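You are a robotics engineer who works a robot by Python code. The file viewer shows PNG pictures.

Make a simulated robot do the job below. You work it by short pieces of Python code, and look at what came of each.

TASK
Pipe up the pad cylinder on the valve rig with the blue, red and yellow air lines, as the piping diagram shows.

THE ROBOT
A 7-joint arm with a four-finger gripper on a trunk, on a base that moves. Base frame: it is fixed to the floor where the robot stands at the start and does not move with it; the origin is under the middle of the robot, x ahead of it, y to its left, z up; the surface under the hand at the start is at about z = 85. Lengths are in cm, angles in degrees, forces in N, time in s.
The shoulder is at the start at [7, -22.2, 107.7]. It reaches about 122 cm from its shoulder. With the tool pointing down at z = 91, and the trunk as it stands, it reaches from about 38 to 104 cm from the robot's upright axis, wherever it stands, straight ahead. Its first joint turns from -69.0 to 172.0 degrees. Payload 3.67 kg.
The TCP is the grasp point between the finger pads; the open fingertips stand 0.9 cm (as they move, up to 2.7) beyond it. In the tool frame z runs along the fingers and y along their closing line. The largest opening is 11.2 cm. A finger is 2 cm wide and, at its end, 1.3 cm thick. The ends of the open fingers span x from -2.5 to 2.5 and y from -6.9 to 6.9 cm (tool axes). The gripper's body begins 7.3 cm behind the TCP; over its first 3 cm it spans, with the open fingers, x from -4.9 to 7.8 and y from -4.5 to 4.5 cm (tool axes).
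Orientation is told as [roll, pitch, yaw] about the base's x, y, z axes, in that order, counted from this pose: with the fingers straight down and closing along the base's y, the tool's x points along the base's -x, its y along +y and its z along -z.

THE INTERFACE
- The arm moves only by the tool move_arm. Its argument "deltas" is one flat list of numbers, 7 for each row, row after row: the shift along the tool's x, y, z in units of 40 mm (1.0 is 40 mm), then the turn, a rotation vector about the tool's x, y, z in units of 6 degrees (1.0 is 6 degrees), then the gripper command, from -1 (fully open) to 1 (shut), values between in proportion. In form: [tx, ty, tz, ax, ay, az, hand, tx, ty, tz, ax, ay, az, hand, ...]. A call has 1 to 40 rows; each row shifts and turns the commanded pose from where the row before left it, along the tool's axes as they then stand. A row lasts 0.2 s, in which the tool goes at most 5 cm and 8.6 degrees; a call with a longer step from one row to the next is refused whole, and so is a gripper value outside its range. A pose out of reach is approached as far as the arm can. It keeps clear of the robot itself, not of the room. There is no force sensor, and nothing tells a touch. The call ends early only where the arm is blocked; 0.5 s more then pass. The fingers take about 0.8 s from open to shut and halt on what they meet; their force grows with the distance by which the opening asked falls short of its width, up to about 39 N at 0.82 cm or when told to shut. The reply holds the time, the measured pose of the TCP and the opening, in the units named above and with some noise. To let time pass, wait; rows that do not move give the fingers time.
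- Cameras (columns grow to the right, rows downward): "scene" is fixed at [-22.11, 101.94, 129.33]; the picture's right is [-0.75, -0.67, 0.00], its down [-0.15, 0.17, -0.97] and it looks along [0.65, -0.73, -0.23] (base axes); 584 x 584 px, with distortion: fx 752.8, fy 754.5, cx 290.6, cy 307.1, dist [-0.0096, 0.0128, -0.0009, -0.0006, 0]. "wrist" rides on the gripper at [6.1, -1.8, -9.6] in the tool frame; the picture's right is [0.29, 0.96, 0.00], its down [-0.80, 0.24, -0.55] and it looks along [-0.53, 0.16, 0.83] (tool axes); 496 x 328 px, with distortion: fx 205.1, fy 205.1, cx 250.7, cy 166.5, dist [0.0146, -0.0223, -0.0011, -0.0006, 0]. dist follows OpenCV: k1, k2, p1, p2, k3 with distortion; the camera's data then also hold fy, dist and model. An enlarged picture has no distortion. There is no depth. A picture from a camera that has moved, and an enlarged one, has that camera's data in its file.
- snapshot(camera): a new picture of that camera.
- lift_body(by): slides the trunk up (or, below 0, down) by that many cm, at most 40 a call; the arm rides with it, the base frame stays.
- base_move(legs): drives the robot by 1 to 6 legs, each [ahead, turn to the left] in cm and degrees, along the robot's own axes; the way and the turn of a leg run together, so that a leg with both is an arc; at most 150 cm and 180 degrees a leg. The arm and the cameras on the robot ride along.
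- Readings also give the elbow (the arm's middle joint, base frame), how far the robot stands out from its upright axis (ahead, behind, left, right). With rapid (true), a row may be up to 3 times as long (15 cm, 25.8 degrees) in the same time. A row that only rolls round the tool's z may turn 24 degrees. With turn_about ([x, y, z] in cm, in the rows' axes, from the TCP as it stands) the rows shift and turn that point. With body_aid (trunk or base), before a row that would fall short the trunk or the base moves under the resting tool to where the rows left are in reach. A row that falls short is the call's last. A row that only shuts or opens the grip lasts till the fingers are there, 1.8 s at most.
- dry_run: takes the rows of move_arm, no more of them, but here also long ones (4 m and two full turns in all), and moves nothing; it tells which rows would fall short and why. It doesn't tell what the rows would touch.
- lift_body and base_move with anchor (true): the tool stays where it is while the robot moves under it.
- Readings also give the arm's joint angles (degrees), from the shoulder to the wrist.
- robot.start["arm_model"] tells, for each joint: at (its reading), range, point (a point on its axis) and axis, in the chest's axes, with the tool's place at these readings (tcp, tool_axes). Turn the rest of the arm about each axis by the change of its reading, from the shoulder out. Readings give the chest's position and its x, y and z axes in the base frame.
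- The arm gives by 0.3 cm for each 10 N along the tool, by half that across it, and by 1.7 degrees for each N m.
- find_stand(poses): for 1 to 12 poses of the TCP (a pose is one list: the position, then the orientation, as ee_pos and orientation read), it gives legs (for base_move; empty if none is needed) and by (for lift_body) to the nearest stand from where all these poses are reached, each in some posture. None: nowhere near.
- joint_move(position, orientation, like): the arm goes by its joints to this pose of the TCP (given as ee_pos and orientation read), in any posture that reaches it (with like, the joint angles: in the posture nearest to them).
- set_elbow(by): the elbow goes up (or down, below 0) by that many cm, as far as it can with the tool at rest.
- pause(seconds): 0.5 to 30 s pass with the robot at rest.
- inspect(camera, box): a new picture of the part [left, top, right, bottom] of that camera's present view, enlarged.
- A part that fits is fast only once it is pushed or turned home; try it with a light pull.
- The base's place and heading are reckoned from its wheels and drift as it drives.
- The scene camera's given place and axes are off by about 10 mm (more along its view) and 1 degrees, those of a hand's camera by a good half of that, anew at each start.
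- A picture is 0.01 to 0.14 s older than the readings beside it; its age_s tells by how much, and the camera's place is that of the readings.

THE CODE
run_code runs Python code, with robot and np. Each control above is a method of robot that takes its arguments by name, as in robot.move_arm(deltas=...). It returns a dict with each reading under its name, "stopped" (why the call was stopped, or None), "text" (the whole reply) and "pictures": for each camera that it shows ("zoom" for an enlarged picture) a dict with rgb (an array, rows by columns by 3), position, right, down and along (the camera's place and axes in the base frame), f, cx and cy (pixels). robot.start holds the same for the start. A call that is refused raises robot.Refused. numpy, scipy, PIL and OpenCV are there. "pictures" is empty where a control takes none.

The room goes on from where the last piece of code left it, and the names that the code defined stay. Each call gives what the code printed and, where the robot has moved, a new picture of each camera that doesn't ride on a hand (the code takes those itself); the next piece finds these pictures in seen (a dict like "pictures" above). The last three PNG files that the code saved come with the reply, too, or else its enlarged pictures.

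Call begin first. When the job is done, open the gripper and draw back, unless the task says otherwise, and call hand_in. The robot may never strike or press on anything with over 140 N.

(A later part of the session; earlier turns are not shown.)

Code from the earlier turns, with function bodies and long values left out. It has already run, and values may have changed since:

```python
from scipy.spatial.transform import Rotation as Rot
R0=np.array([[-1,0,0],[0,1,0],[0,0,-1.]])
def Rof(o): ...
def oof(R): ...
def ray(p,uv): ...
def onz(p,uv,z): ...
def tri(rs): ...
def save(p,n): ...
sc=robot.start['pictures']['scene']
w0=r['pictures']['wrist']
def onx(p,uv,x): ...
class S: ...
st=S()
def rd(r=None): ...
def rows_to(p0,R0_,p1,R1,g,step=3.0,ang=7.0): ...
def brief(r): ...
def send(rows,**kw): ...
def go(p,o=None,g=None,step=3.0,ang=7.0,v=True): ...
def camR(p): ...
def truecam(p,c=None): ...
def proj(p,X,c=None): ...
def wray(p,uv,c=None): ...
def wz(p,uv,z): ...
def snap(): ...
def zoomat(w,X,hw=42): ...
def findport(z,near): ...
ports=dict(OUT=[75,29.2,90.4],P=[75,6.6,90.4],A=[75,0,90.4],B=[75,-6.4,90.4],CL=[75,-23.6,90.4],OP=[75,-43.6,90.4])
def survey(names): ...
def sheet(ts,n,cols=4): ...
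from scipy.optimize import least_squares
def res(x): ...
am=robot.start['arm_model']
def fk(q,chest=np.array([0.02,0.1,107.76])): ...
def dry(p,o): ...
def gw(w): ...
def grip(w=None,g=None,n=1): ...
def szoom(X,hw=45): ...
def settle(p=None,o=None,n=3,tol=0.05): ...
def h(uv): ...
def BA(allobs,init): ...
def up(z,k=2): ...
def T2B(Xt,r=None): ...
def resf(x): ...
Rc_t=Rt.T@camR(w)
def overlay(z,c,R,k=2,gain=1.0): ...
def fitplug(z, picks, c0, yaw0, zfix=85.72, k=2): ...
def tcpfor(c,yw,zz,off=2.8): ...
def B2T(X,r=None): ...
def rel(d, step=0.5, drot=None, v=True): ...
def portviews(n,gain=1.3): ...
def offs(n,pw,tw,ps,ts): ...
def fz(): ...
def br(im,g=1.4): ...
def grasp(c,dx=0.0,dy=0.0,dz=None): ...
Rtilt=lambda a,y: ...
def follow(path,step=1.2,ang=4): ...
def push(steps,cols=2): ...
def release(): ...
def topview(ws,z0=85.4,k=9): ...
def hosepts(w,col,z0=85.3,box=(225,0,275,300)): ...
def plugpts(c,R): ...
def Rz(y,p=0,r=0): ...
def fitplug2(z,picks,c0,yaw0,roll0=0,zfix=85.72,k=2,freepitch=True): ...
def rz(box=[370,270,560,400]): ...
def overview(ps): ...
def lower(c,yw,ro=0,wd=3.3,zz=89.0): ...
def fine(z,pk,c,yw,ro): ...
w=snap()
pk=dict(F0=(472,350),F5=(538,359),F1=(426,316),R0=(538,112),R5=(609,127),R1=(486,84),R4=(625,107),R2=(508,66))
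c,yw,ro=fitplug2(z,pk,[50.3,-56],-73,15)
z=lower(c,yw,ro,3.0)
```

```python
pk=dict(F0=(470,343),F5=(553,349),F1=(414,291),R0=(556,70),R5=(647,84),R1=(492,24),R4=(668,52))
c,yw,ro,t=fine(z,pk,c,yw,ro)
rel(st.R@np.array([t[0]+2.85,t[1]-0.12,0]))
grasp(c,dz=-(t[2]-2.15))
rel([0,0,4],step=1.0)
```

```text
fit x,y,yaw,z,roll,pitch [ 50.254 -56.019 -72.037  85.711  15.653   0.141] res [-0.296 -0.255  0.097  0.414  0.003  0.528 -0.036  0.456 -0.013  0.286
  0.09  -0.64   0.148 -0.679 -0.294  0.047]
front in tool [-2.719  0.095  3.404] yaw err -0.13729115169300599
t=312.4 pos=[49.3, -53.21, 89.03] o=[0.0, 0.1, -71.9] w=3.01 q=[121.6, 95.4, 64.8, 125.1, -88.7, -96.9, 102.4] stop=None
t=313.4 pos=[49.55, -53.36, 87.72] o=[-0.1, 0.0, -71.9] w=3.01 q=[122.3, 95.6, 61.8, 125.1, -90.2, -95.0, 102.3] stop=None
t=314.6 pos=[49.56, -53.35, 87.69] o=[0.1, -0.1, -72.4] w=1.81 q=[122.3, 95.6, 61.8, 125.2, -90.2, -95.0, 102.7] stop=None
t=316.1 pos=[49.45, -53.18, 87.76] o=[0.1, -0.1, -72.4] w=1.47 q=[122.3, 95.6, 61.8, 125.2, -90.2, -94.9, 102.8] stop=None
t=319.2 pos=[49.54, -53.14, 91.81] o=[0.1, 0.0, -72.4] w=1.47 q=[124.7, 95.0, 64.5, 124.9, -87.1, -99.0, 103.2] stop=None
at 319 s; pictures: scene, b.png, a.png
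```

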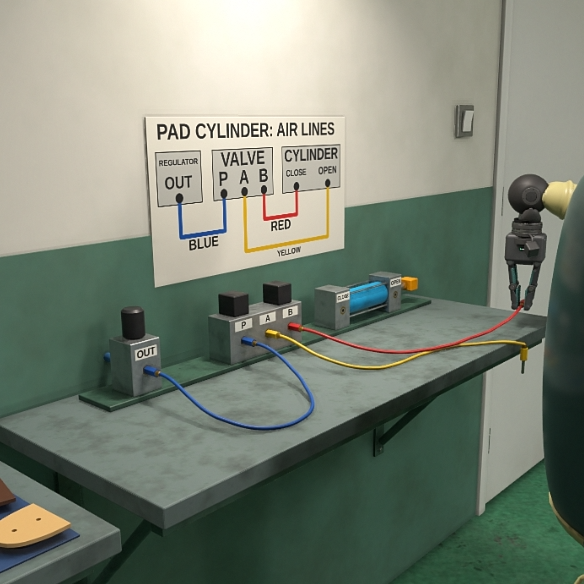

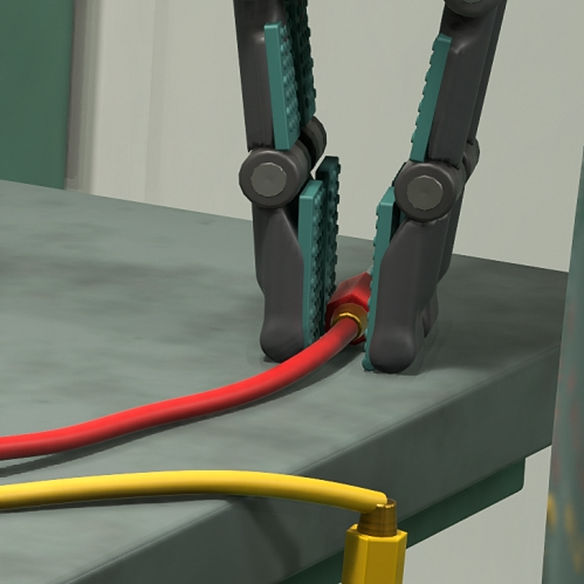

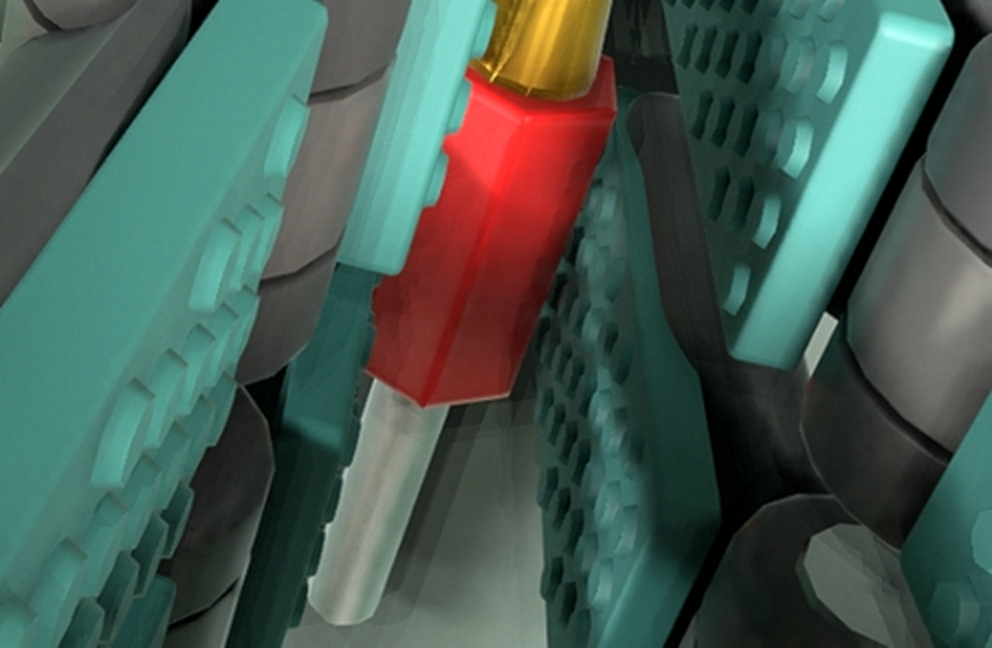

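```python
follow([([52,-52,96],[0,0,-70]),([61,-47,97],[0,0,-55]),([66,-40,97],[0,0,-32])])
follow([([68,-31,96],[0,0,-10]),([67.5,-23.4,94],[0,0,0]),([67,-23.4,92.3],[0,0,0])])
go([67,-23.4,92.2],[0,0,0]);rd()
rel([2.1,0.0,0.0]);portviews('CL');
```

```text
t=324.1 pos=[65.92, -40.06, 97.22] o=[0.0, 0.2, -32.1] w=1.47 q=[120.9, 67.4, 65.2, 111.1, -77.8, -89.8, 73.3] stop=None
t=327.8 pos=[67.02, -23.45, 92.3] o=[0.0, 0.1, -0.2] w=1.47 q=[113.6, 53.1, 67.7, 114.4, -78.3, -81.6, 57.9] stop=None
t=328.6 pos=[67.11, -23.41, 92.36] o=[0.1, 0.2, 0.3] w=1.47 q=[113.6, 53.0, 67.7, 114.2, -78.2, -81.6, 57.3] stop=None
t=330.5 pos=[69.3, -23.46, 92.17] o=[0.2, -0.4, 0.4] w=1.47 q=[113.1, 51.9, 67.9, 111.6, -78.4, -81.4, 55.9] stop=None
port wrist None pred [456.822 447.048] port scene (array([266.439, 272.768]), array([267.513, 273.022]))
at 332 s; pictures: scene, a.png, b.png
```

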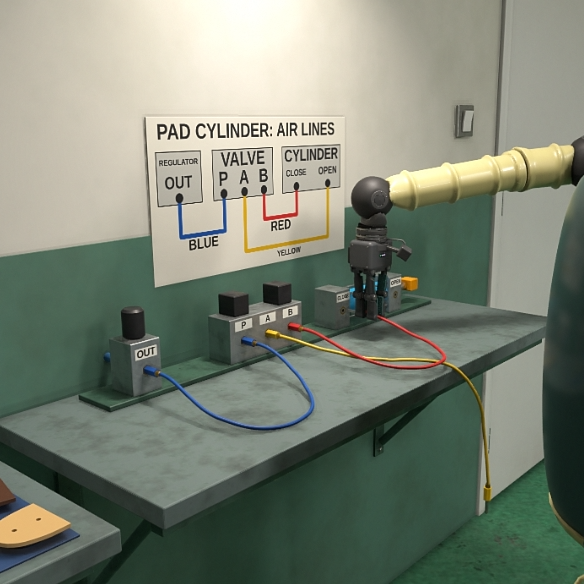

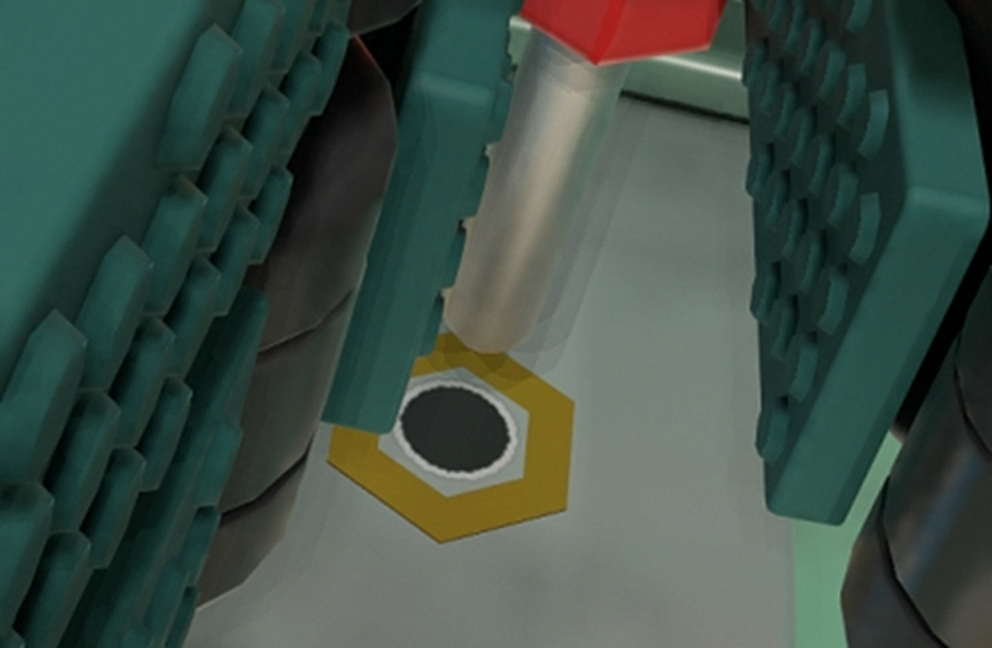

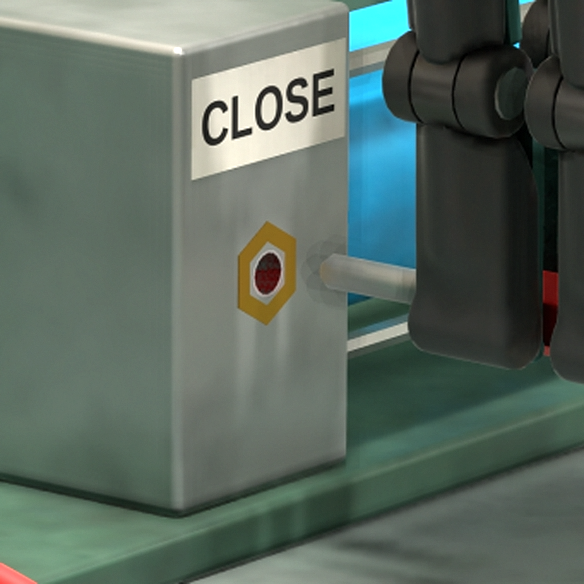

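```python
d=offs('CL',(453,433),(489,336),(267,273),(328,272))
rel([-d[0]-0.35,-d[1],-d[2]]);portviews('CL');
```

```text
tip-port [-1.301 -0.04   0.253] miss [0.04 0.04]
line y,z [-0.021  0.234]
t=335.2 pos=[70.07, -23.32, 92.11] o=[0.1, -0.4, 0.4] w=1.47 q=[113.0, 51.1, 67.7, 110.3, -78.3, -81.1, 55.2] stop=None
port wrist None pred [451.902 455.264] port scene None
at 336 s; pictures: scene, a.png, b.png
```

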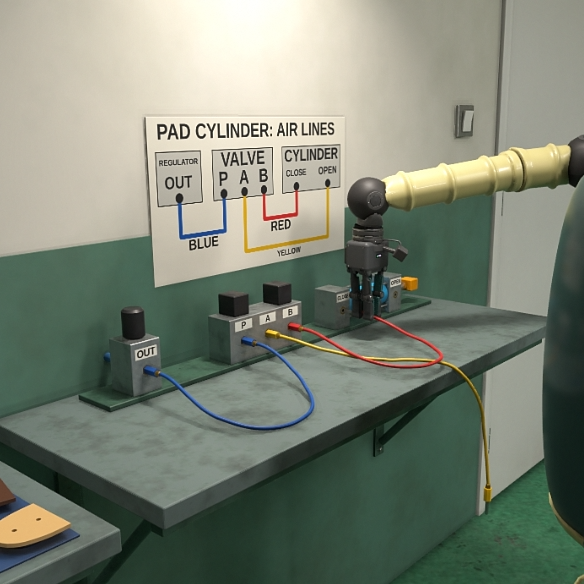

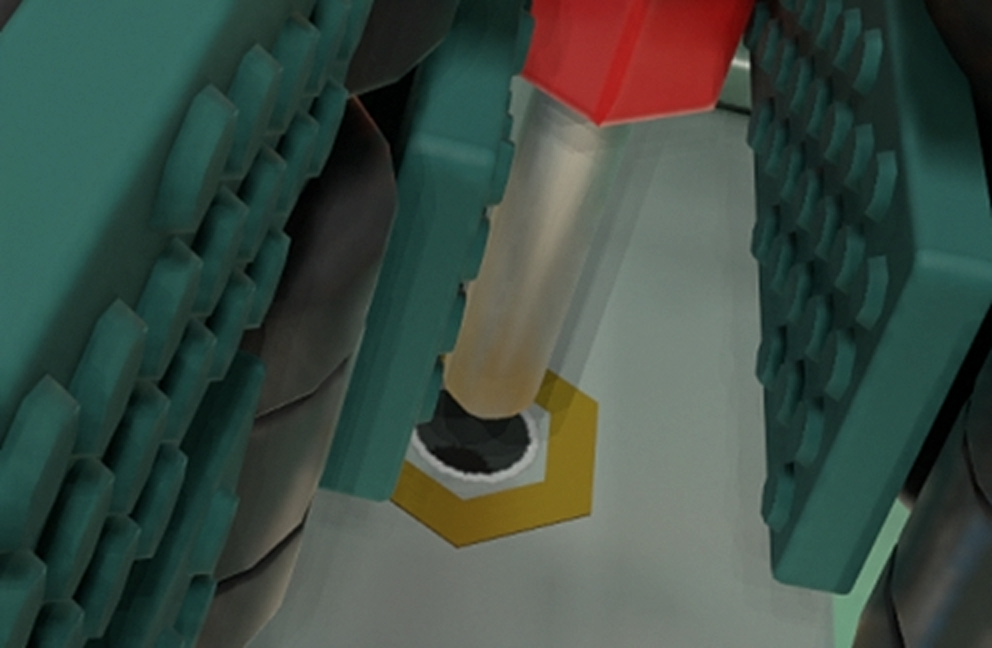

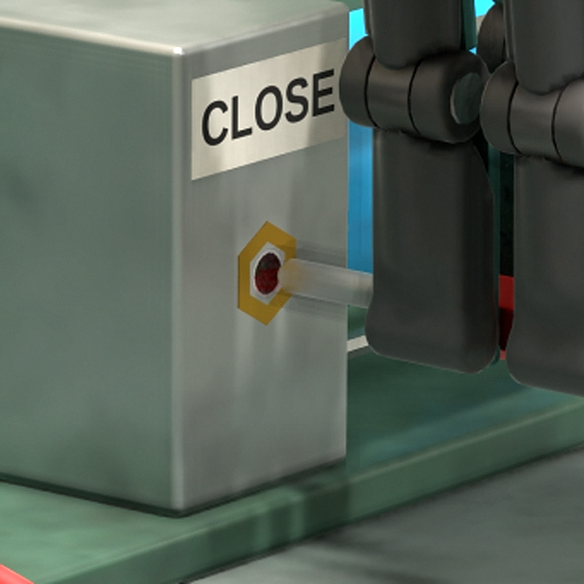

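```python
d=offs('CL',(472,437),(492,400),(267,273),(286,274))
rel([0,-d[1]*0.8,-d[2]*0.8])
push([0.8,1.0,0.6,0.6])
```

```text
tip-port [-0.443  0.03   0.066] miss [0.009 0.009]
line y,z [0.034 0.061]
t=336.7 pos=[70.08, -23.26, 92.03] o=[0.1, -0.5, 0.4] w=1.47 q=[112.9, 51.1, 67.6, 110.3, -78.3, -81.0, 55.3] stop=None
0.8 t=338.4 pos=[70.97, -23.36, 92.03] o=[0.2, -0.5, 0.4] w=1.47 q=[112.8, 50.5, 67.5, 109.1, -78.2, -80.8, 54.5] stop=None
1.0 t=340.2 pos=[71.75, -23.37, 91.98] o=[0.2, -0.4, 0.4] w=1.47 q=[112.7, 49.9, 67.3, 107.8, -77.9, -80.7, 53.6] stop=None
0.6 t=341.6 pos=[72.41, -23.37, 91.89] o=[-0.1, 0.0, 0.1] w=1.47 q=[111.9, 49.5, 68.2, 106.6, -77.8, -81.5, 53.3] stop=None
0.6 t=343.2 pos=[72.89, -23.46, 92.02] o=[0.0, 0.1, 0.2] w=1.47 q=[111.8, 49.0, 68.1, 105.7, -77.5, -81.6, 52.8] stop=None
at 343 s; pictures: scene, a.png
```

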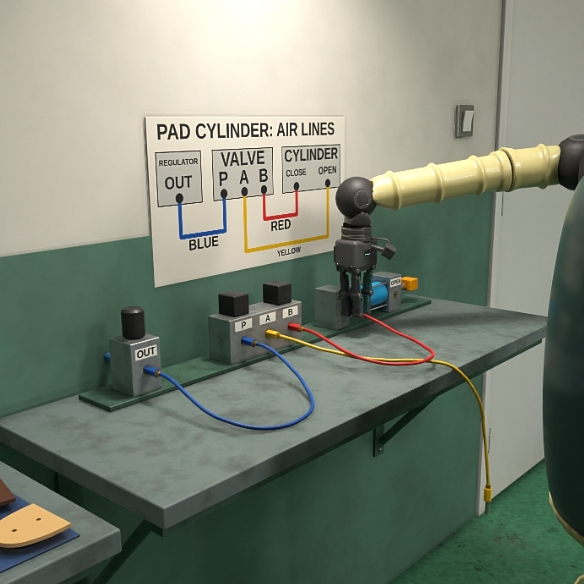

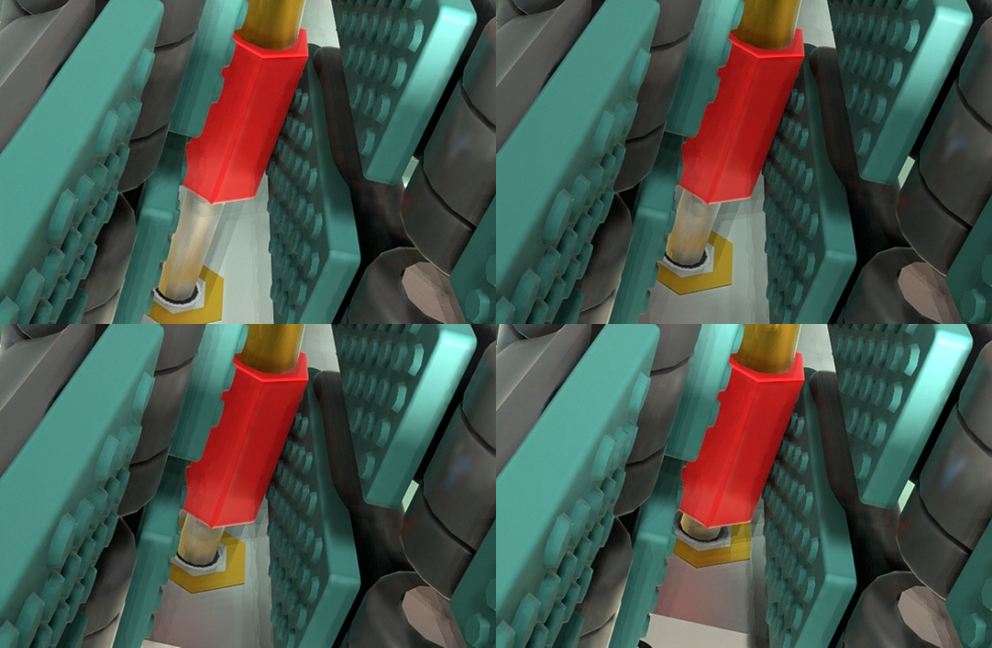

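```python
push([0.55,0.25,0.2,0.1,-0.5,-0.45],cols=3)
```

```text
0.55 t=344.5 pos=[73.5, -23.38, 92.03] o=[0.0, 0.1, 0.1] w=1.47 q=[111.8, 48.6, 68.0, 104.9, -77.4, -81.5, 52.4] stop=None
0.25 t=345.4 pos=[73.51, -23.36, 92.02] o=[0.0, 0.3, 0.2] w=1.47 q=[111.7, 48.5, 67.9, 104.6, -77.2, -81.5, 52.1] stop=None
0.2 t=346.4 pos=[73.52, -23.37, 92.03] o=[0.1, 0.4, 0.3] w=1.47 q=[111.7, 48.4, 67.9, 104.4, -77.0, -81.5, 51.8] stop=None
0.1 t=347.2 pos=[73.52, -23.36, 92.03] o=[0.1, 0.5, 0.3] w=1.47 q=[111.7, 48.3, 67.9, 104.4, -77.0, -81.6, 51.8] stop=None
-0.5 t=348.2 pos=[73.51, -23.36, 92.01] o=[0.0, 0.2, 0.3] w=1.47 q=[111.9, 48.5, 67.8, 104.7, -77.2, -81.4, 52.1] stop=None
-0.45 t=349.3 pos=[73.49, -23.37, 91.97] o=[0.1, -0.4, 0.5] w=1.47 q=[112.1, 48.8, 67.7, 105.2, -77.6, -80.9, 52.3] stop=None
at 349 s; pictures: scene, a.png
```

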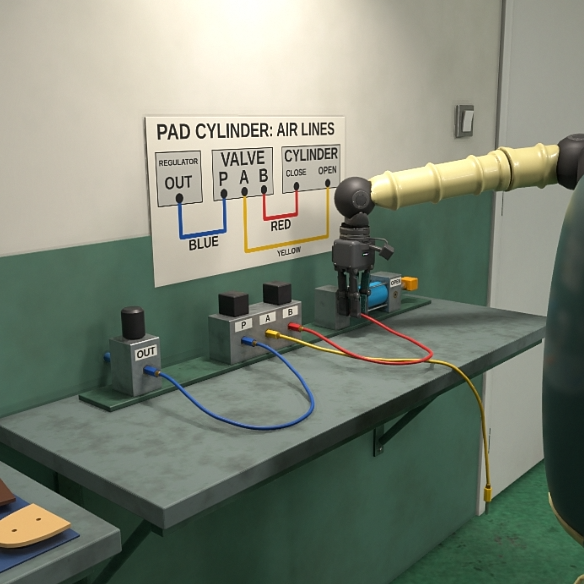

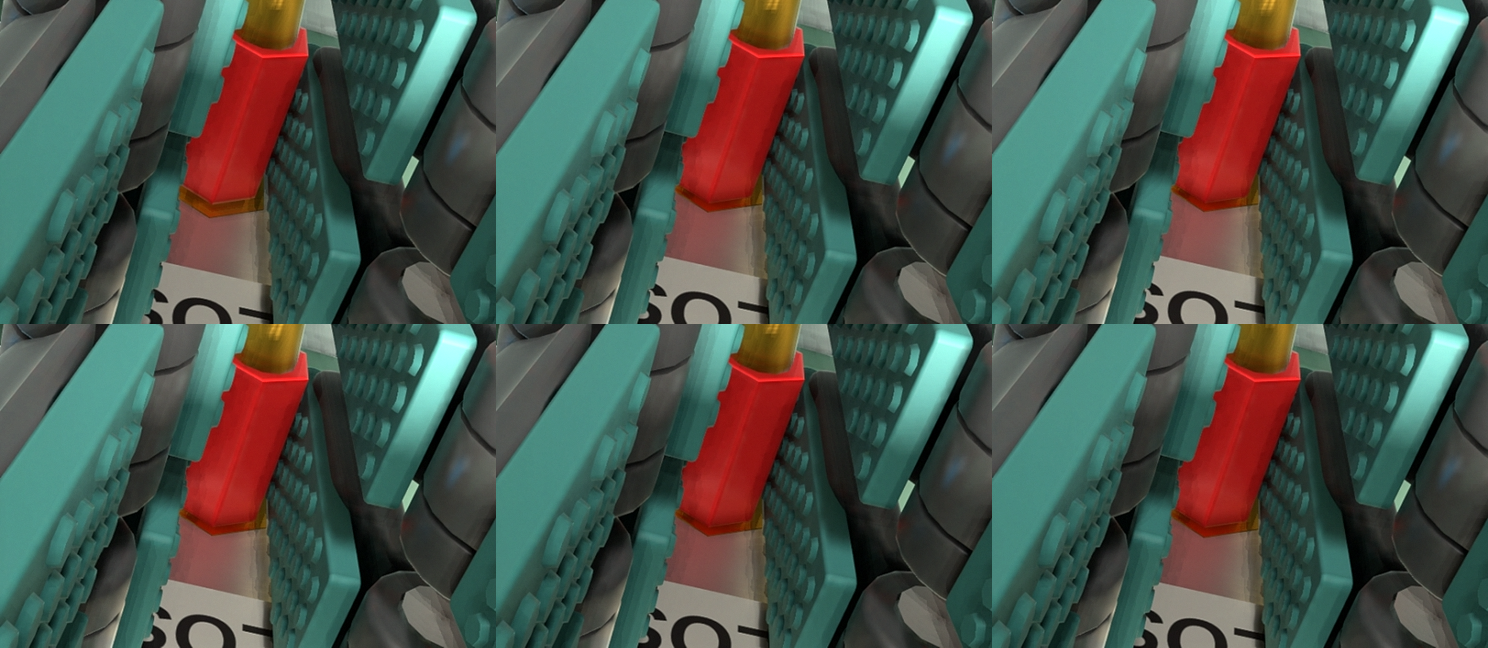

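```python
rel([0.15,0,0],step=0.2)
release()
go([64,-23,110],[0,0,0],v=False)
ws=overview([[62,-20,112],[50,0,112],[40,-5,112],[40,-22,112],[50,-22,112],[50,-42,112]])
save(robot.inspect(camera='scene',box=[270,290,530,520])['pictures']['zoom'],'b.png')
sheet([ws[2]['rgb'],ws[3]['rgb']],'c.png',2)
```

```text
t=349.6 pos=[73.49, -23.37, 91.97] o=[0.1, -0.4, 0.5] w=1.47 q=[112.1, 48.8, 67.7, 105.2, -77.6, -80.9, 52.3] stop=None
t=351.0 pos=[73.68, -23.51, 91.86] o=[0.2, -0.2, 0.3] w=3.24 q=[112.0, 48.7, 67.6, 105.1, -77.6, -80.9, 52.2] stop=None
t=353.6 pos=[72.69, -23.33, 99.12] o=[0.2, -0.2, 0.3] w=3.24 q=[117.0, 49.0, 69.9, 104.7, -73.2, -86.1, 51.7] stop=None
at 366 s; pictures: scene, a.png, b.png, c.png
```

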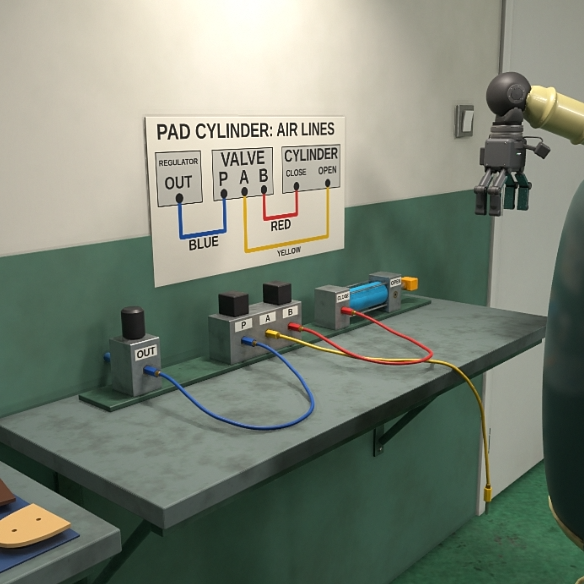

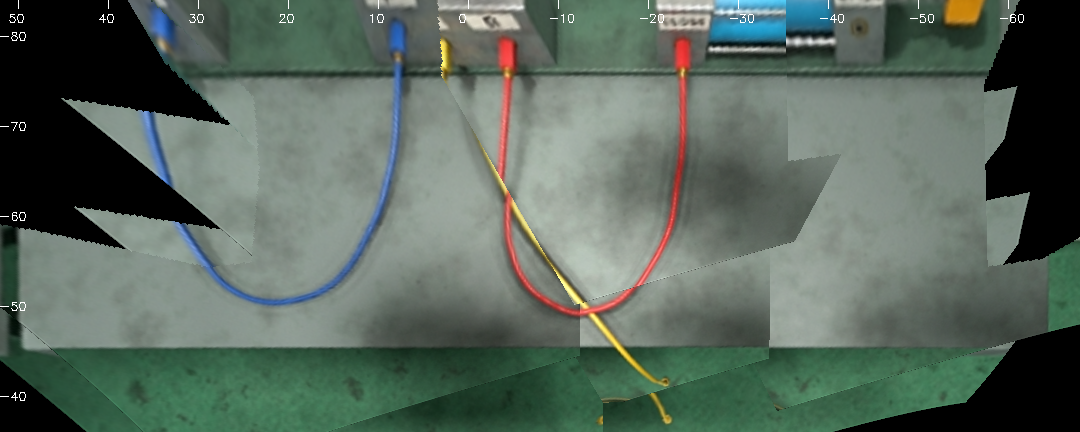

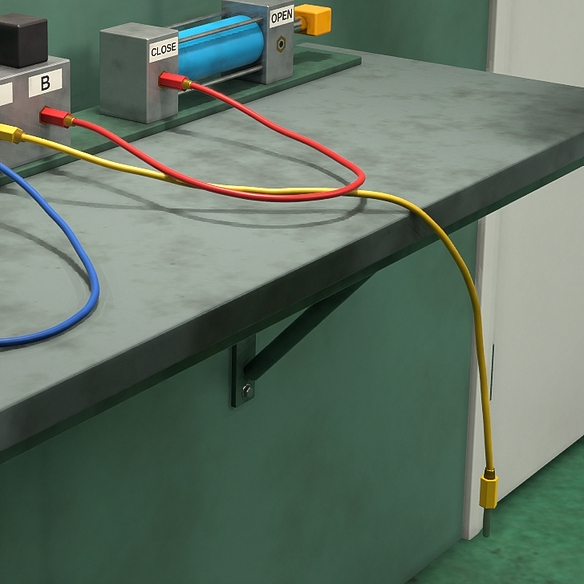

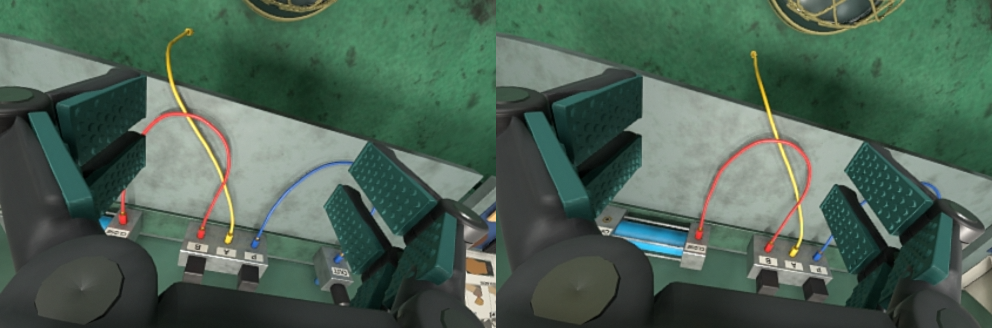

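```python
# calibrate the scene camera's rotation/offset on known points
scp=[(ports['OUT'],(147.3,369.9)),(ports['P'],(244,340)),(ports['A'],(268,333)),(ports['B'],(290,326)),(ports['CL'],(343,312)),(ports['OP'],(395,296))]
def rs_(x): return np.r_[np.concatenate([proj(sc,X,x)-np.array(uv) for X,uv in scp]),x[:3]/1.0,x[3:]/0.017]
ss=least_squares(rs_,np.zeros(6));scal=ss.x;print(scal,ss.fun)
Xp,e=tri([wray(sc,(487.5,494),scal),wray(ws[2],(189,32)),wray(ws[3],(754-496,54))]);print('plug',Xp,e)
def Rg(az,tilt=90):
    # stem tilted down by tilt; at tilt=90 the fingers point along azimuth az
    y=az-180
    return Rot.from_euler('z',y,degrees=True).as_matrix()@Rot.from_euler('y',tilt,degrees=True).as_matrix()@R0
print(Rg(90))
lim=np.array(am['range'])
def ik(p,R,q0,wq=0.02):
    def f(q):
        pp,RR,_=fk(q);return np.r_[pp-p,Rot.from_matrix(RR@R.T).as_rotvec()*57,(q-q0)*wq]
    s=least_squares(f,np.clip(q0,lim[:,0]+1,lim[:,1]-1),bounds=(lim[:,0],lim[:,1]));return s.x,np.linalg.norm(s.fun[:6])
def plan(path,q=None,p0=None,Ra=None):
    q=np.array(st.last['joint angles']) if q is None else q
    p0=st.p if p0 is None else p0;Ra=st.R if Ra is None else Ra
    for p,R in path:
        p=np.array(p,float);rv=Rot.from_matrix(Ra.T@R).as_rotvec();n=int(max(np.linalg.norm(p-p0)/5,np.degrees(np.linalg.norm(rv))/12))+1
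        for i in range(1,n+1):
            q,e=ik(p0+(p-p0)*i/n,Ra@Rot.from_rotvec(rv*i/n).as_matrix(),q)
        pts=fk(q)[2];print(p,q.round(0),round(e,2),'elbow',pts[3].round(0),'wrist',pts[5].round(0));p0,Ra=p,R
for az in (90,70):
    d=np.array([np.cos(np.radians(az)),np.sin(np.radians(az)),0])
    path=[([38,-42,100],Rg(az,0)),(Xp-14*d+[0,0,15],Rg(az,50)),(Xp-12*d+[0,0,1.5],Rg(az)),(Xp-2*d+[0,0,1.5],Rg(az))]
    plan(path)
    rows=[];p0,Ra=st.p,st.R
    for p,R in path: rows+=rows_to(p0,Ra,p,R,-1,step=4,ang=8);p0,Ra=np.array(p,float),R
    print(len(rows),robot.dry_run(deltas=[float(v) for row in rows[:40] for v in row])['text'])
```

```text
[-0.173 -0.061  0.318 -0.002 -0.008  0.005] [ 0.269 -0.691  0.235  0.196 -0.199  0.258 -0.404  1.128 -0.388 -0.574
  0.423 -0.298 -0.173 -0.061  0.318 -0.13  -0.474  0.287]
plug [ 39.22  -20.899  60.409] [np.float64(0.39347347663568183), np.float64(0.23486159941200047), np.float64(0.19350971009152526)]
[[-0.  1. -0.]
 [ 0.  0.  1.]
 [ 1.  0. -0.]]
[ 38. -42. 100.] [ 132.   96.   73.  142.  -72. -109.  140.] 0.01 elbow [  6. -74. 106.] wrist [ 38. -42. 122.]
[ 39.22  -34.899  75.409] [127. 111.  36. 132. -64. -65. 105.] 0.02 elbow [ -4. -71.  95.] wrist [ 39. -52.  90.]
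[ 39.22  -32.899  61.909] [151. 132.   4. 108. -42. -80.  76.] 0.01 elbow [ -6. -61.  76.] wrist [ 39. -55.  62.]
[ 39.22  -22.899  61.909] [154. 135.  -3. 114. -49. -71.  80.] 0.01 elbow [ -6. -58.  73.] wrist [ 39. -45.  62.]
27 every row is in reach
[ 38. -42. 100.] [ 133.   96.   73.  142.  -72. -109.  160.] 0.01 elbow [  6. -74. 106.] wrist [ 38. -42. 122.]
[ 34.432 -34.054  75.409] [128. 133.  40. 142. -80. -68. 122.] 0.01 elbow [-18. -62.  85.] wrist [ 29. -50.  90.]
[ 35.116 -32.175  61.909] [138. 147.  18. 116. -49. -70.  79.] 0.02 elbow [-19. -51.  73.] wrist [ 28. -53.  62.]
[ 38.536 -22.778  61.909] [144. 147.   7. 121. -55. -59.  82.] 0.01 elbow [-16. -51.  71.] wrist [ 31. -44.  62.]
29 would fall short: row 16, 17, 18, 19 (row 16: joint 4 at its end (1 is at the shoulder); short by 3.3 cm and 6.0 degrees; another posture of the arm reaches the last pose; with body_aid the robot looks for a place from which the rows are in reach)
at 366 s; pictures: scene
```

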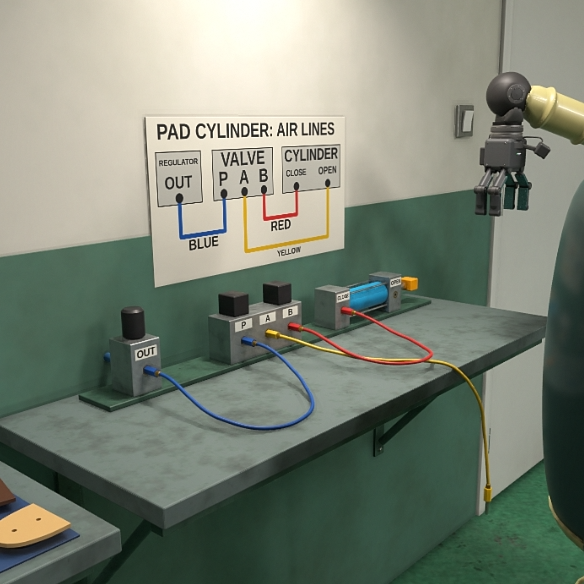

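```python
follow([([42,-52,110],[0,0,-90])],step=3,ang=7);rd();w1=snap()
follow([([36,-62,112],[0,-10,-135])],step=3,ang=7);rd();w2=snap()
sheet([up(w1),up(w2)],'a.png',1)
```

```text
would fall short: row 9, 10, 11, 12, 13 (row 9: joint 1, 6 at its end (1 is at the shoulder); short by 0.8 cm and 5.0 degrees; another posture of the arm reaches the last pose; with body_aid the robot looks for a place from which the rows are in reach)
would fall short: row 7, 8, 9, 10, 11, 12, 13, 14, 15, 16, 17, 18, 19 (row 7: joint 1, 6 at its end (1 is at the shoulder); short by 1.0 cm and 5.0 degrees; another posture of the arm reaches the last pose; with body_aid the robot looks for a place from which the rows are in reach)
at 367 s; pictures: scene, a.png
```

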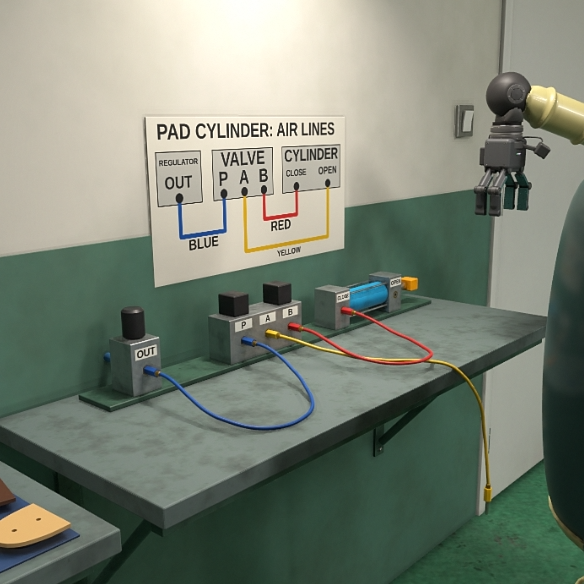

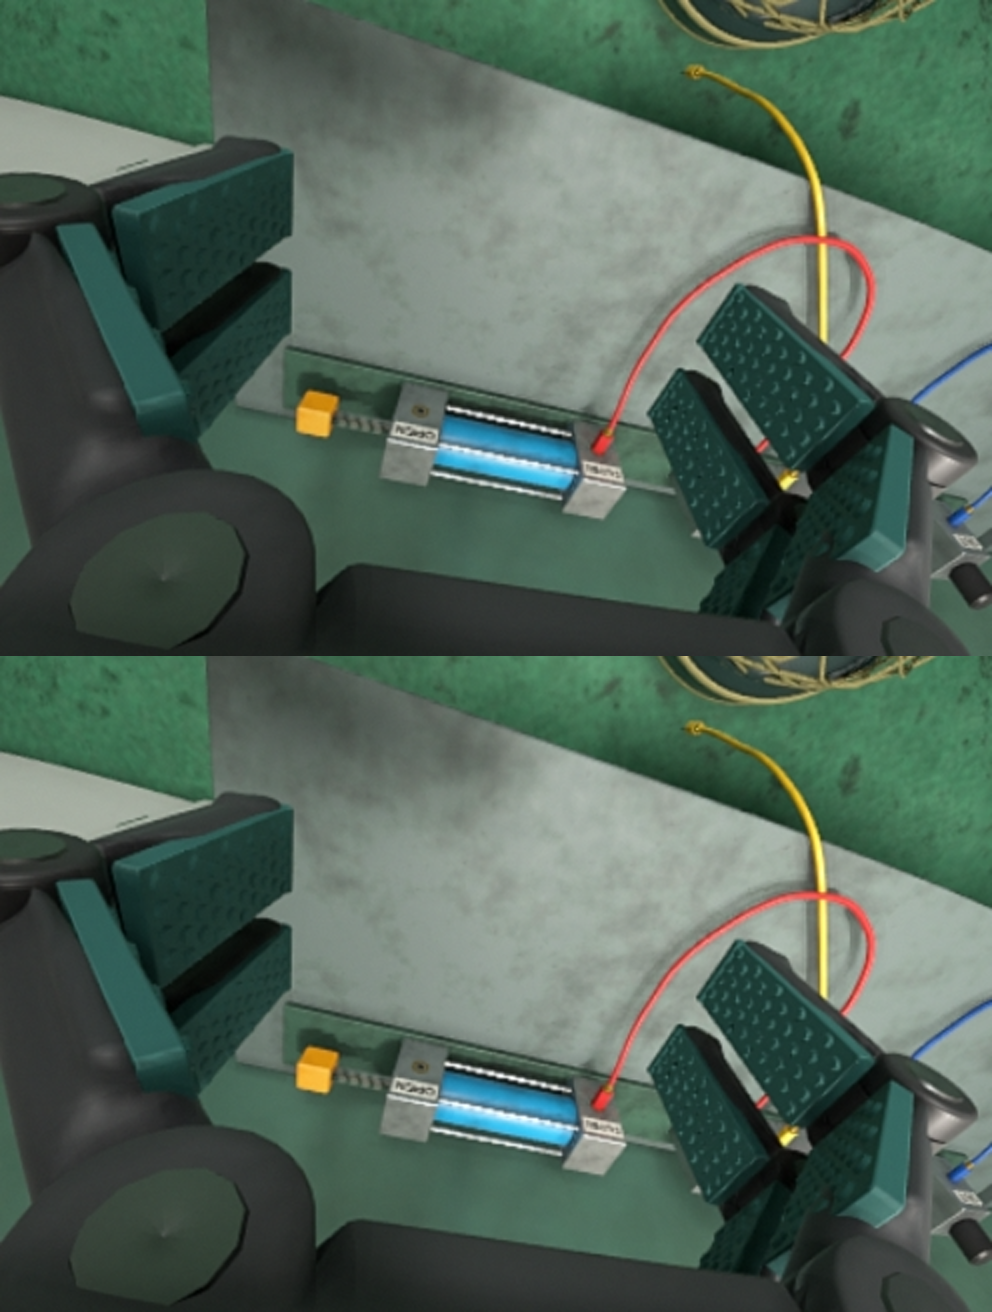

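```python
follow([([43,-46,99],[0,0,-90])],step=3,ang=7);rd();w1=snap()
follow([([43,-50,97],[0,0,-125])],step=3,ang=7);rd();w2=snap()
sheet([up(w1),up(w2)],'a.png',1)
for w_ in (w1,w2): print([ (proj(w_,np.array(X,float))*2).round() for X in ([-6,-74,0],[-6,-74,75],[20,-70,0],[20,-70,60])])
```

```text
t=369.7 pos=[42.92, -46.3, 98.85] o=[0.3, 0.1, -89.8] w=11.19 q=[132.9, 95.7, 68.0, 135.1, -77.8, -107.1, 131.8] stop=None
t=371.8 pos=[43.04, -50.43, 97.05] o=[0.1, -0.1, -124.6] w=11.19 q=[131.6, 99.4, 67.8, 132.7, -81.6, -108.2, 160.5] stop=None
[array([276., 145.]), array([-60., 296.]), array([386., 161.]), array([273., 262.])]
[array([359., 247.]), array([178., 485.]), array([442., 204.]), array([386., 336.])]
at 372 s; pictures: scene, a.png
```

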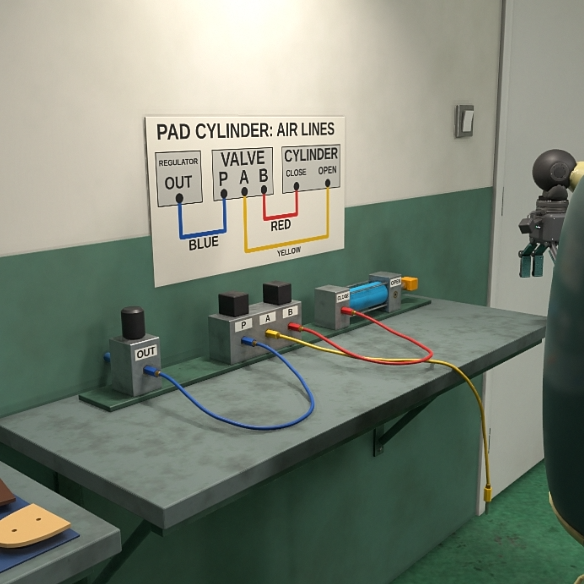

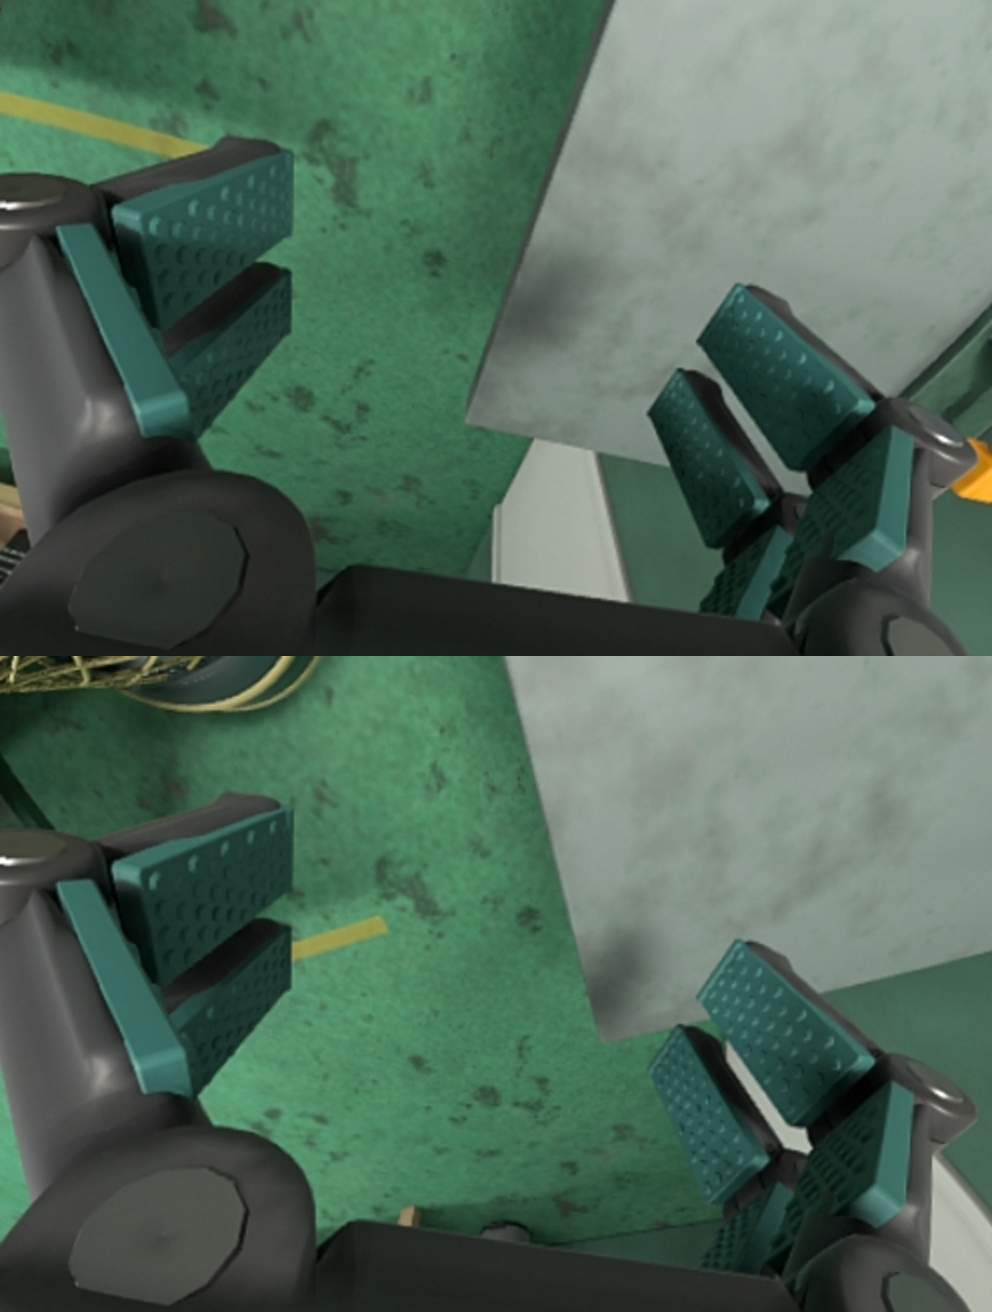

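```python
for zz in (0,30,60,80): print(wz(w2,(10,65),zz))
save(br(up(robot.inspect(camera='wrist',box=[0,0,170,112])['pictures']['zoom']),1.6),'a.png')
grip(3.0,n=3)
follow([([43,-50,97],[0,0,-132])],step=3,ang=7);rd();w2=snap();save(up(w2),'b.png')
```

```text
[-70.313 -20.869   0.   ]
[-37.672 -27.782  30.   ]
[ -5.031 -34.696  60.   ]
[ 16.73  -39.305  80.   ]
t=373.4 pos=[43.02, -50.42, 96.98] o=[0.1, 0.0, -124.5] w=3.01 q=[131.6, 99.3, 67.7, 132.6, -81.7, -108.1, 160.4] stop=None
t=374.1 pos=[43.05, -50.32, 97.03] o=[0.3, 0.0, -131.6] w=3.01 q=[131.5, 99.4, 67.9, 132.8, -81.8, -108.1, 167.5] stop=None
at 375 s; pictures: scene, a.png, b.png
```

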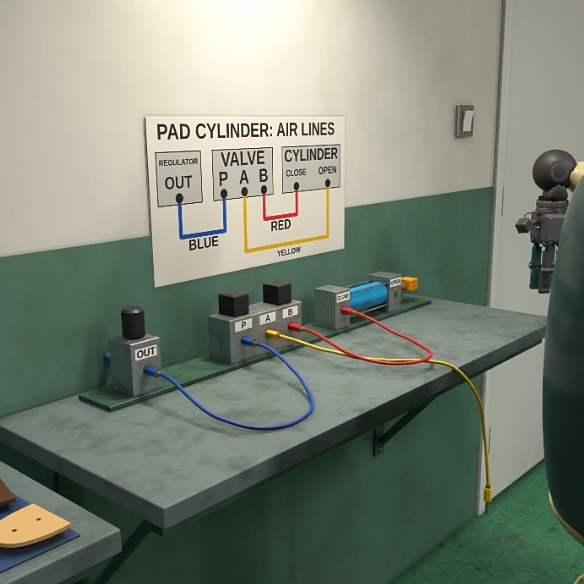

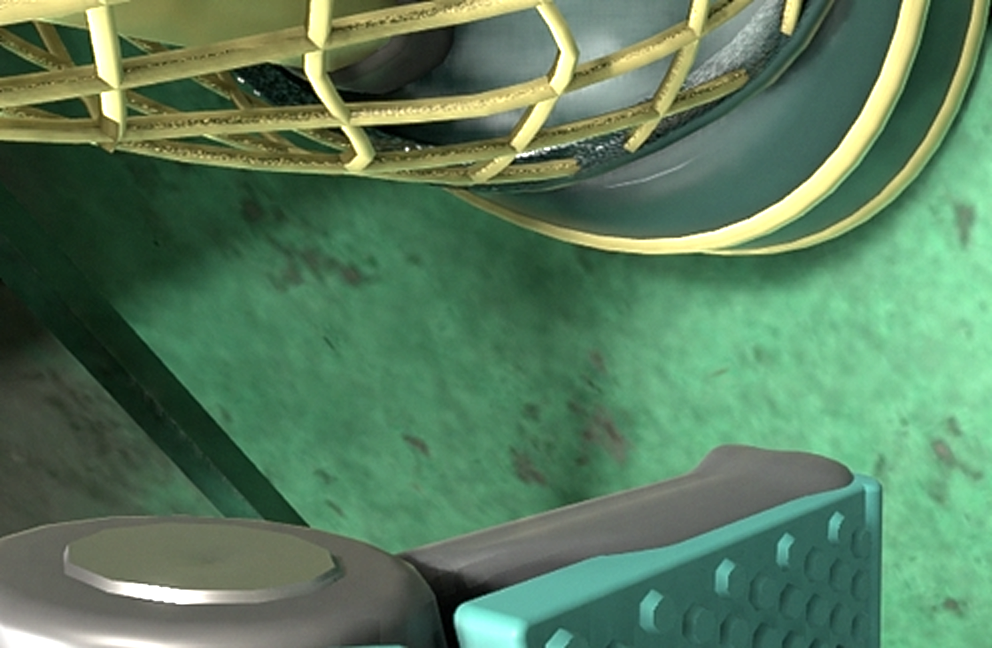

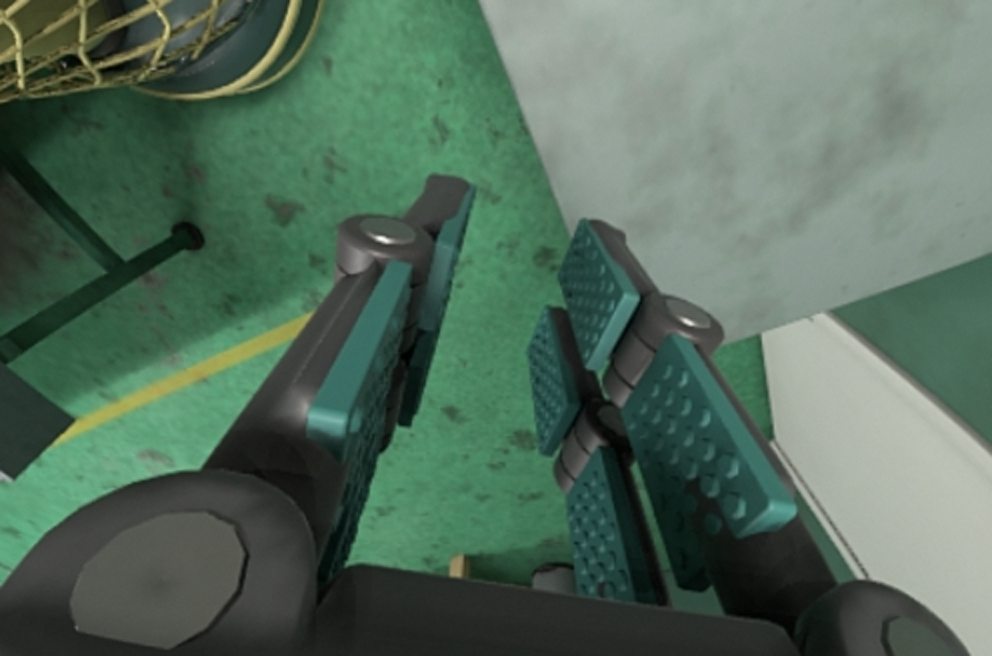

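```python
print('foot',wz(w2,(93,118),0))
for zz in (50,60,70,75,80,85): print(zz,wz(w2,(38,210),zz),wz(w2,(6,239),zz),wz(w2,(0,181),zz),wz(w2,(3,176),zz))
print(st.last['elbow'],st.last['stands out'])
```

```text
foot [-48.413 -45.761   0.   ]
50 [-54.337 -62.993  50.   ] [-88.248 -68.538  50.   ] [-54.595 -47.299  50.   ] [-51.022 -46.488  50.   ]
60 [-36.486 -59.843  60.   ] [-64.318 -64.395  60.   ] [-36.698 -46.963  60.   ] [-33.766 -46.298  60.   ]
70 [-18.636 -56.694  70.   ] [-40.388 -60.251  70.   ] [-18.801 -46.627  70.   ] [-16.51  -46.107  70.   ]
75 [ -9.71  -55.119  75.   ] [-28.423 -58.179  75.   ] [ -9.853 -46.459  75.   ] [ -7.881 -46.011  75.   ]
80 [ -0.785 -53.544  80.   ] [-16.458 -56.107  80.   ] [ -0.904 -46.291  80.   ] [  0.747 -45.916  80.   ]
85 [  8.14 -51.97  85.  ] [ -4.493 -54.035  85.   ] [  8.044 -46.123  85.   ] [  9.375 -45.821  85.   ]
[4.22, -73.89, 103.78] [49.3, 28.0, 30.0, 82.5]
at 375 s; pictures: none, as the robot has not moved
```

```python
st.g=gw(5)
follow([([43,-50,97],[0,0,-90])],step=3,ang=7)
follow([([37,-48,95],Rg(90,8))],step=2,ang=5);print(st.last['elbow'])
follow([([37,-42,76],Rg(90,50))],step=2,ang=5);print(st.last['elbow'])
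follow([([38.5,-32,62],Rg(90,90))],step=2,ang=5);print(st.last['elbow'])
rd();w=snap();save(w,'b.png');wA=w
zA=zoomat(w,Xp-[0,0,1],55);save(br(up(zA),1.4),'a.png')
```

```text
t=376.3 pos=[42.86, -50.34, 97.01] o=[0.1, 0.0, -89.6] w=4.98 q=[132.1, 99.5, 67.3, 132.8, -81.6, -108.2, 125.5] stop=None
t=377.6 pos=[37.12, -48.33, 94.97] o=[0.3, 7.8, -89.6] w=4.98 q=[132.6, 108.6, 68.8, 138.2, -77.0, -107.8, 125.2] stop=None
[-1.83, -72.59, 98.51]
t=380.0 pos=[37.08, -42.36, 75.98] o=[0.4, 50.1, -89.2] w=4.98 q=[132.9, 122.9, 40.0, 127.0, -65.3, -82.8, 100.9] stop=None
[-10.29, -66.82, 88.58]
t=382.3 pos=[38.46, -32.33, 62.2] o=[-0.2, 89.7, -89.6] w=4.98 q=[150.2, 132.0, 4.7, 108.9, -43.1, -79.5, 76.5] stop=None
[-6.99, -61.04, 75.91]
at 383 s; pictures: scene, b.png, a.png
```

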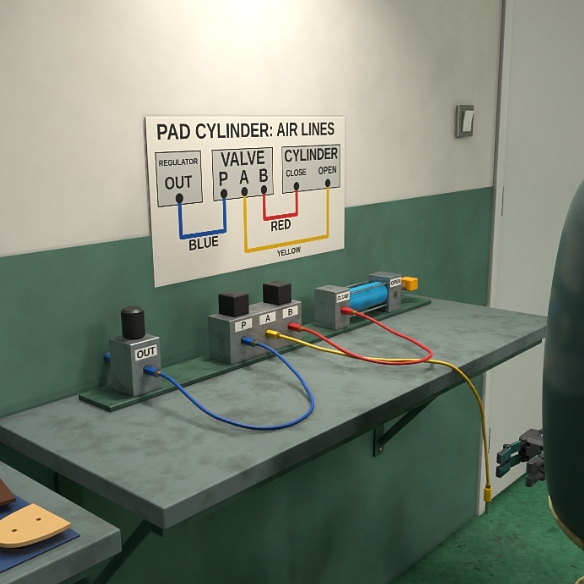

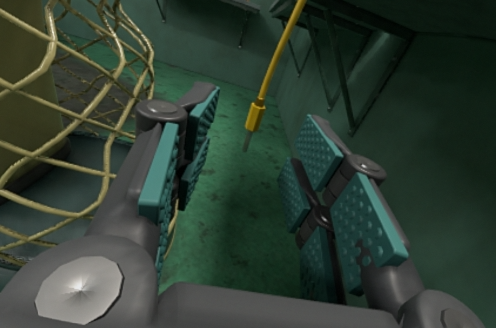

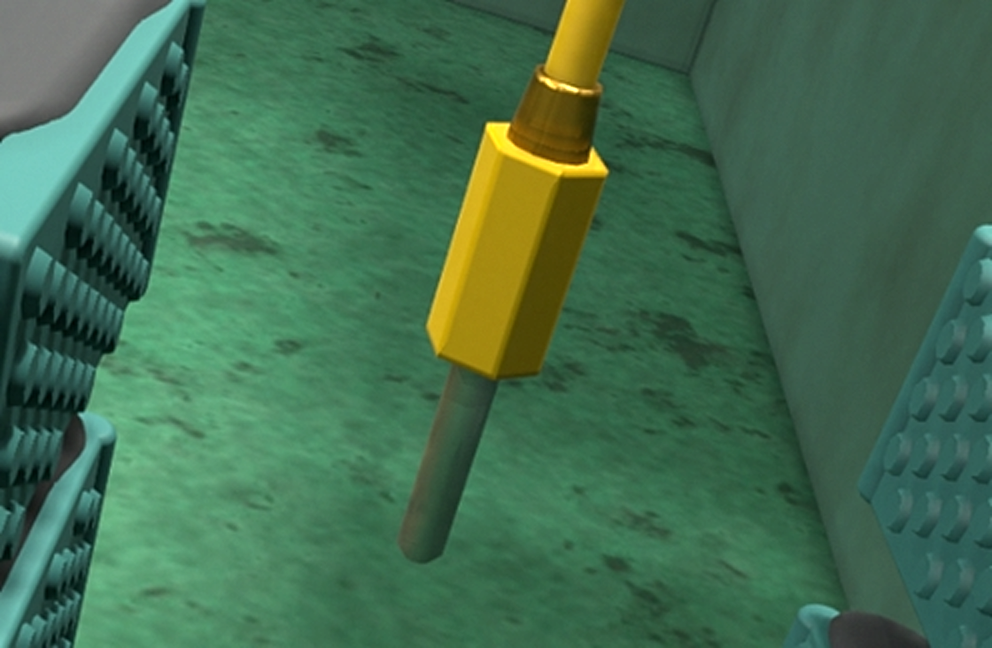

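```python
def fit6(z,picks,x0,k=2,sc_=0.991):
    r=st.last;pt=np.array(r['ee_pos']);Rt=st.R
    Rt=camR(z)@Rc_t.T;pt=np.array(z['position'])-Rt@off_t
    def pose(x): return pt+Rt@x[:3],Rt@R0@Rz(x[3],x[4],x[5])
    def res(x):
        c,R=pose(x);f,b,t=plugpts(np.zeros(3),R);out=[]
        for n,uv in picks.items():
            X=c+sc_*(t if n=='T' else (f if n[0]=='F' else b)[int(n[1])])
            out+=list((proj(z,X)-((np.array(uv)+0.5)/k-0.5))*(0.3 if n=='T' else 1))
        return np.array(out)
    s=least_squares(res,x0);sd=np.sqrt(np.diag(np.linalg.inv(s.jac.T@s.jac)))*0.5
    c,R=pose(s.x);print('tool pos',s.x[:3],'yaw,pitch,roll',s.x[3:],'sd',sd,'\n base',c,'axis',R[:,0],'rms',np.sqrt(np.mean(s.fun**2)));return s.x,c,R
# nominal camera offset in the tool frame, from an upright reading
off_t=np.array([6.1,-1.8,-9.6]);print((np.array(ws[0]['position'])-np.array([62,-20,112]))@R0)
off_t=(np.array(w0['position'])-np.array(robot.start['ee_pos']))@Rof(robot.start['orientation']);print(off_t)
pk=dict(F0=(497,377),F5=(539,373),F1=(437,355),F2=(426,327),R0=(561,177),R5=(608,172),R1=(497,150),R2=(487,123),R4=(592,146))
x6,c,R=fit6(zA,pk,[-3,0.7,11,0,0,-20])
rel(st.R@np.array([x6[0]+2.9,x6[1]-0.15,x6[2]-5.0]),step=1.0);rd();w=snap()
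zB=zoomat(w,c+[0,0,0],60);save(overlay(zB,c,R,gain=1.5),'a.png');save(szoom(c,35),'b.png')
```

```text
[ 6.41 -1.89 -9.86]
[ 6.137 -1.901 -9.83 ]
tool pos [-3.071  0.82  11.5  ] yaw,pitch,roll [  0.546  -2.87  -12.317] sd [0.025 0.01  0.063 0.177 0.458 0.492] 
 base [ 39.193 -20.772  59.041] axis [ 0.008  0.046 -0.999] rms 0.645389527571962
t=384.6 pos=[39.02, -25.85, 61.87] o=[4.1, 89.8, -85.5] w=4.98 q=[153.6, 131.4, -3.3, 112.6, -44.6, -71.5, 76.7] stop=None
at 385 s; pictures: scene, a.png, b.png
```

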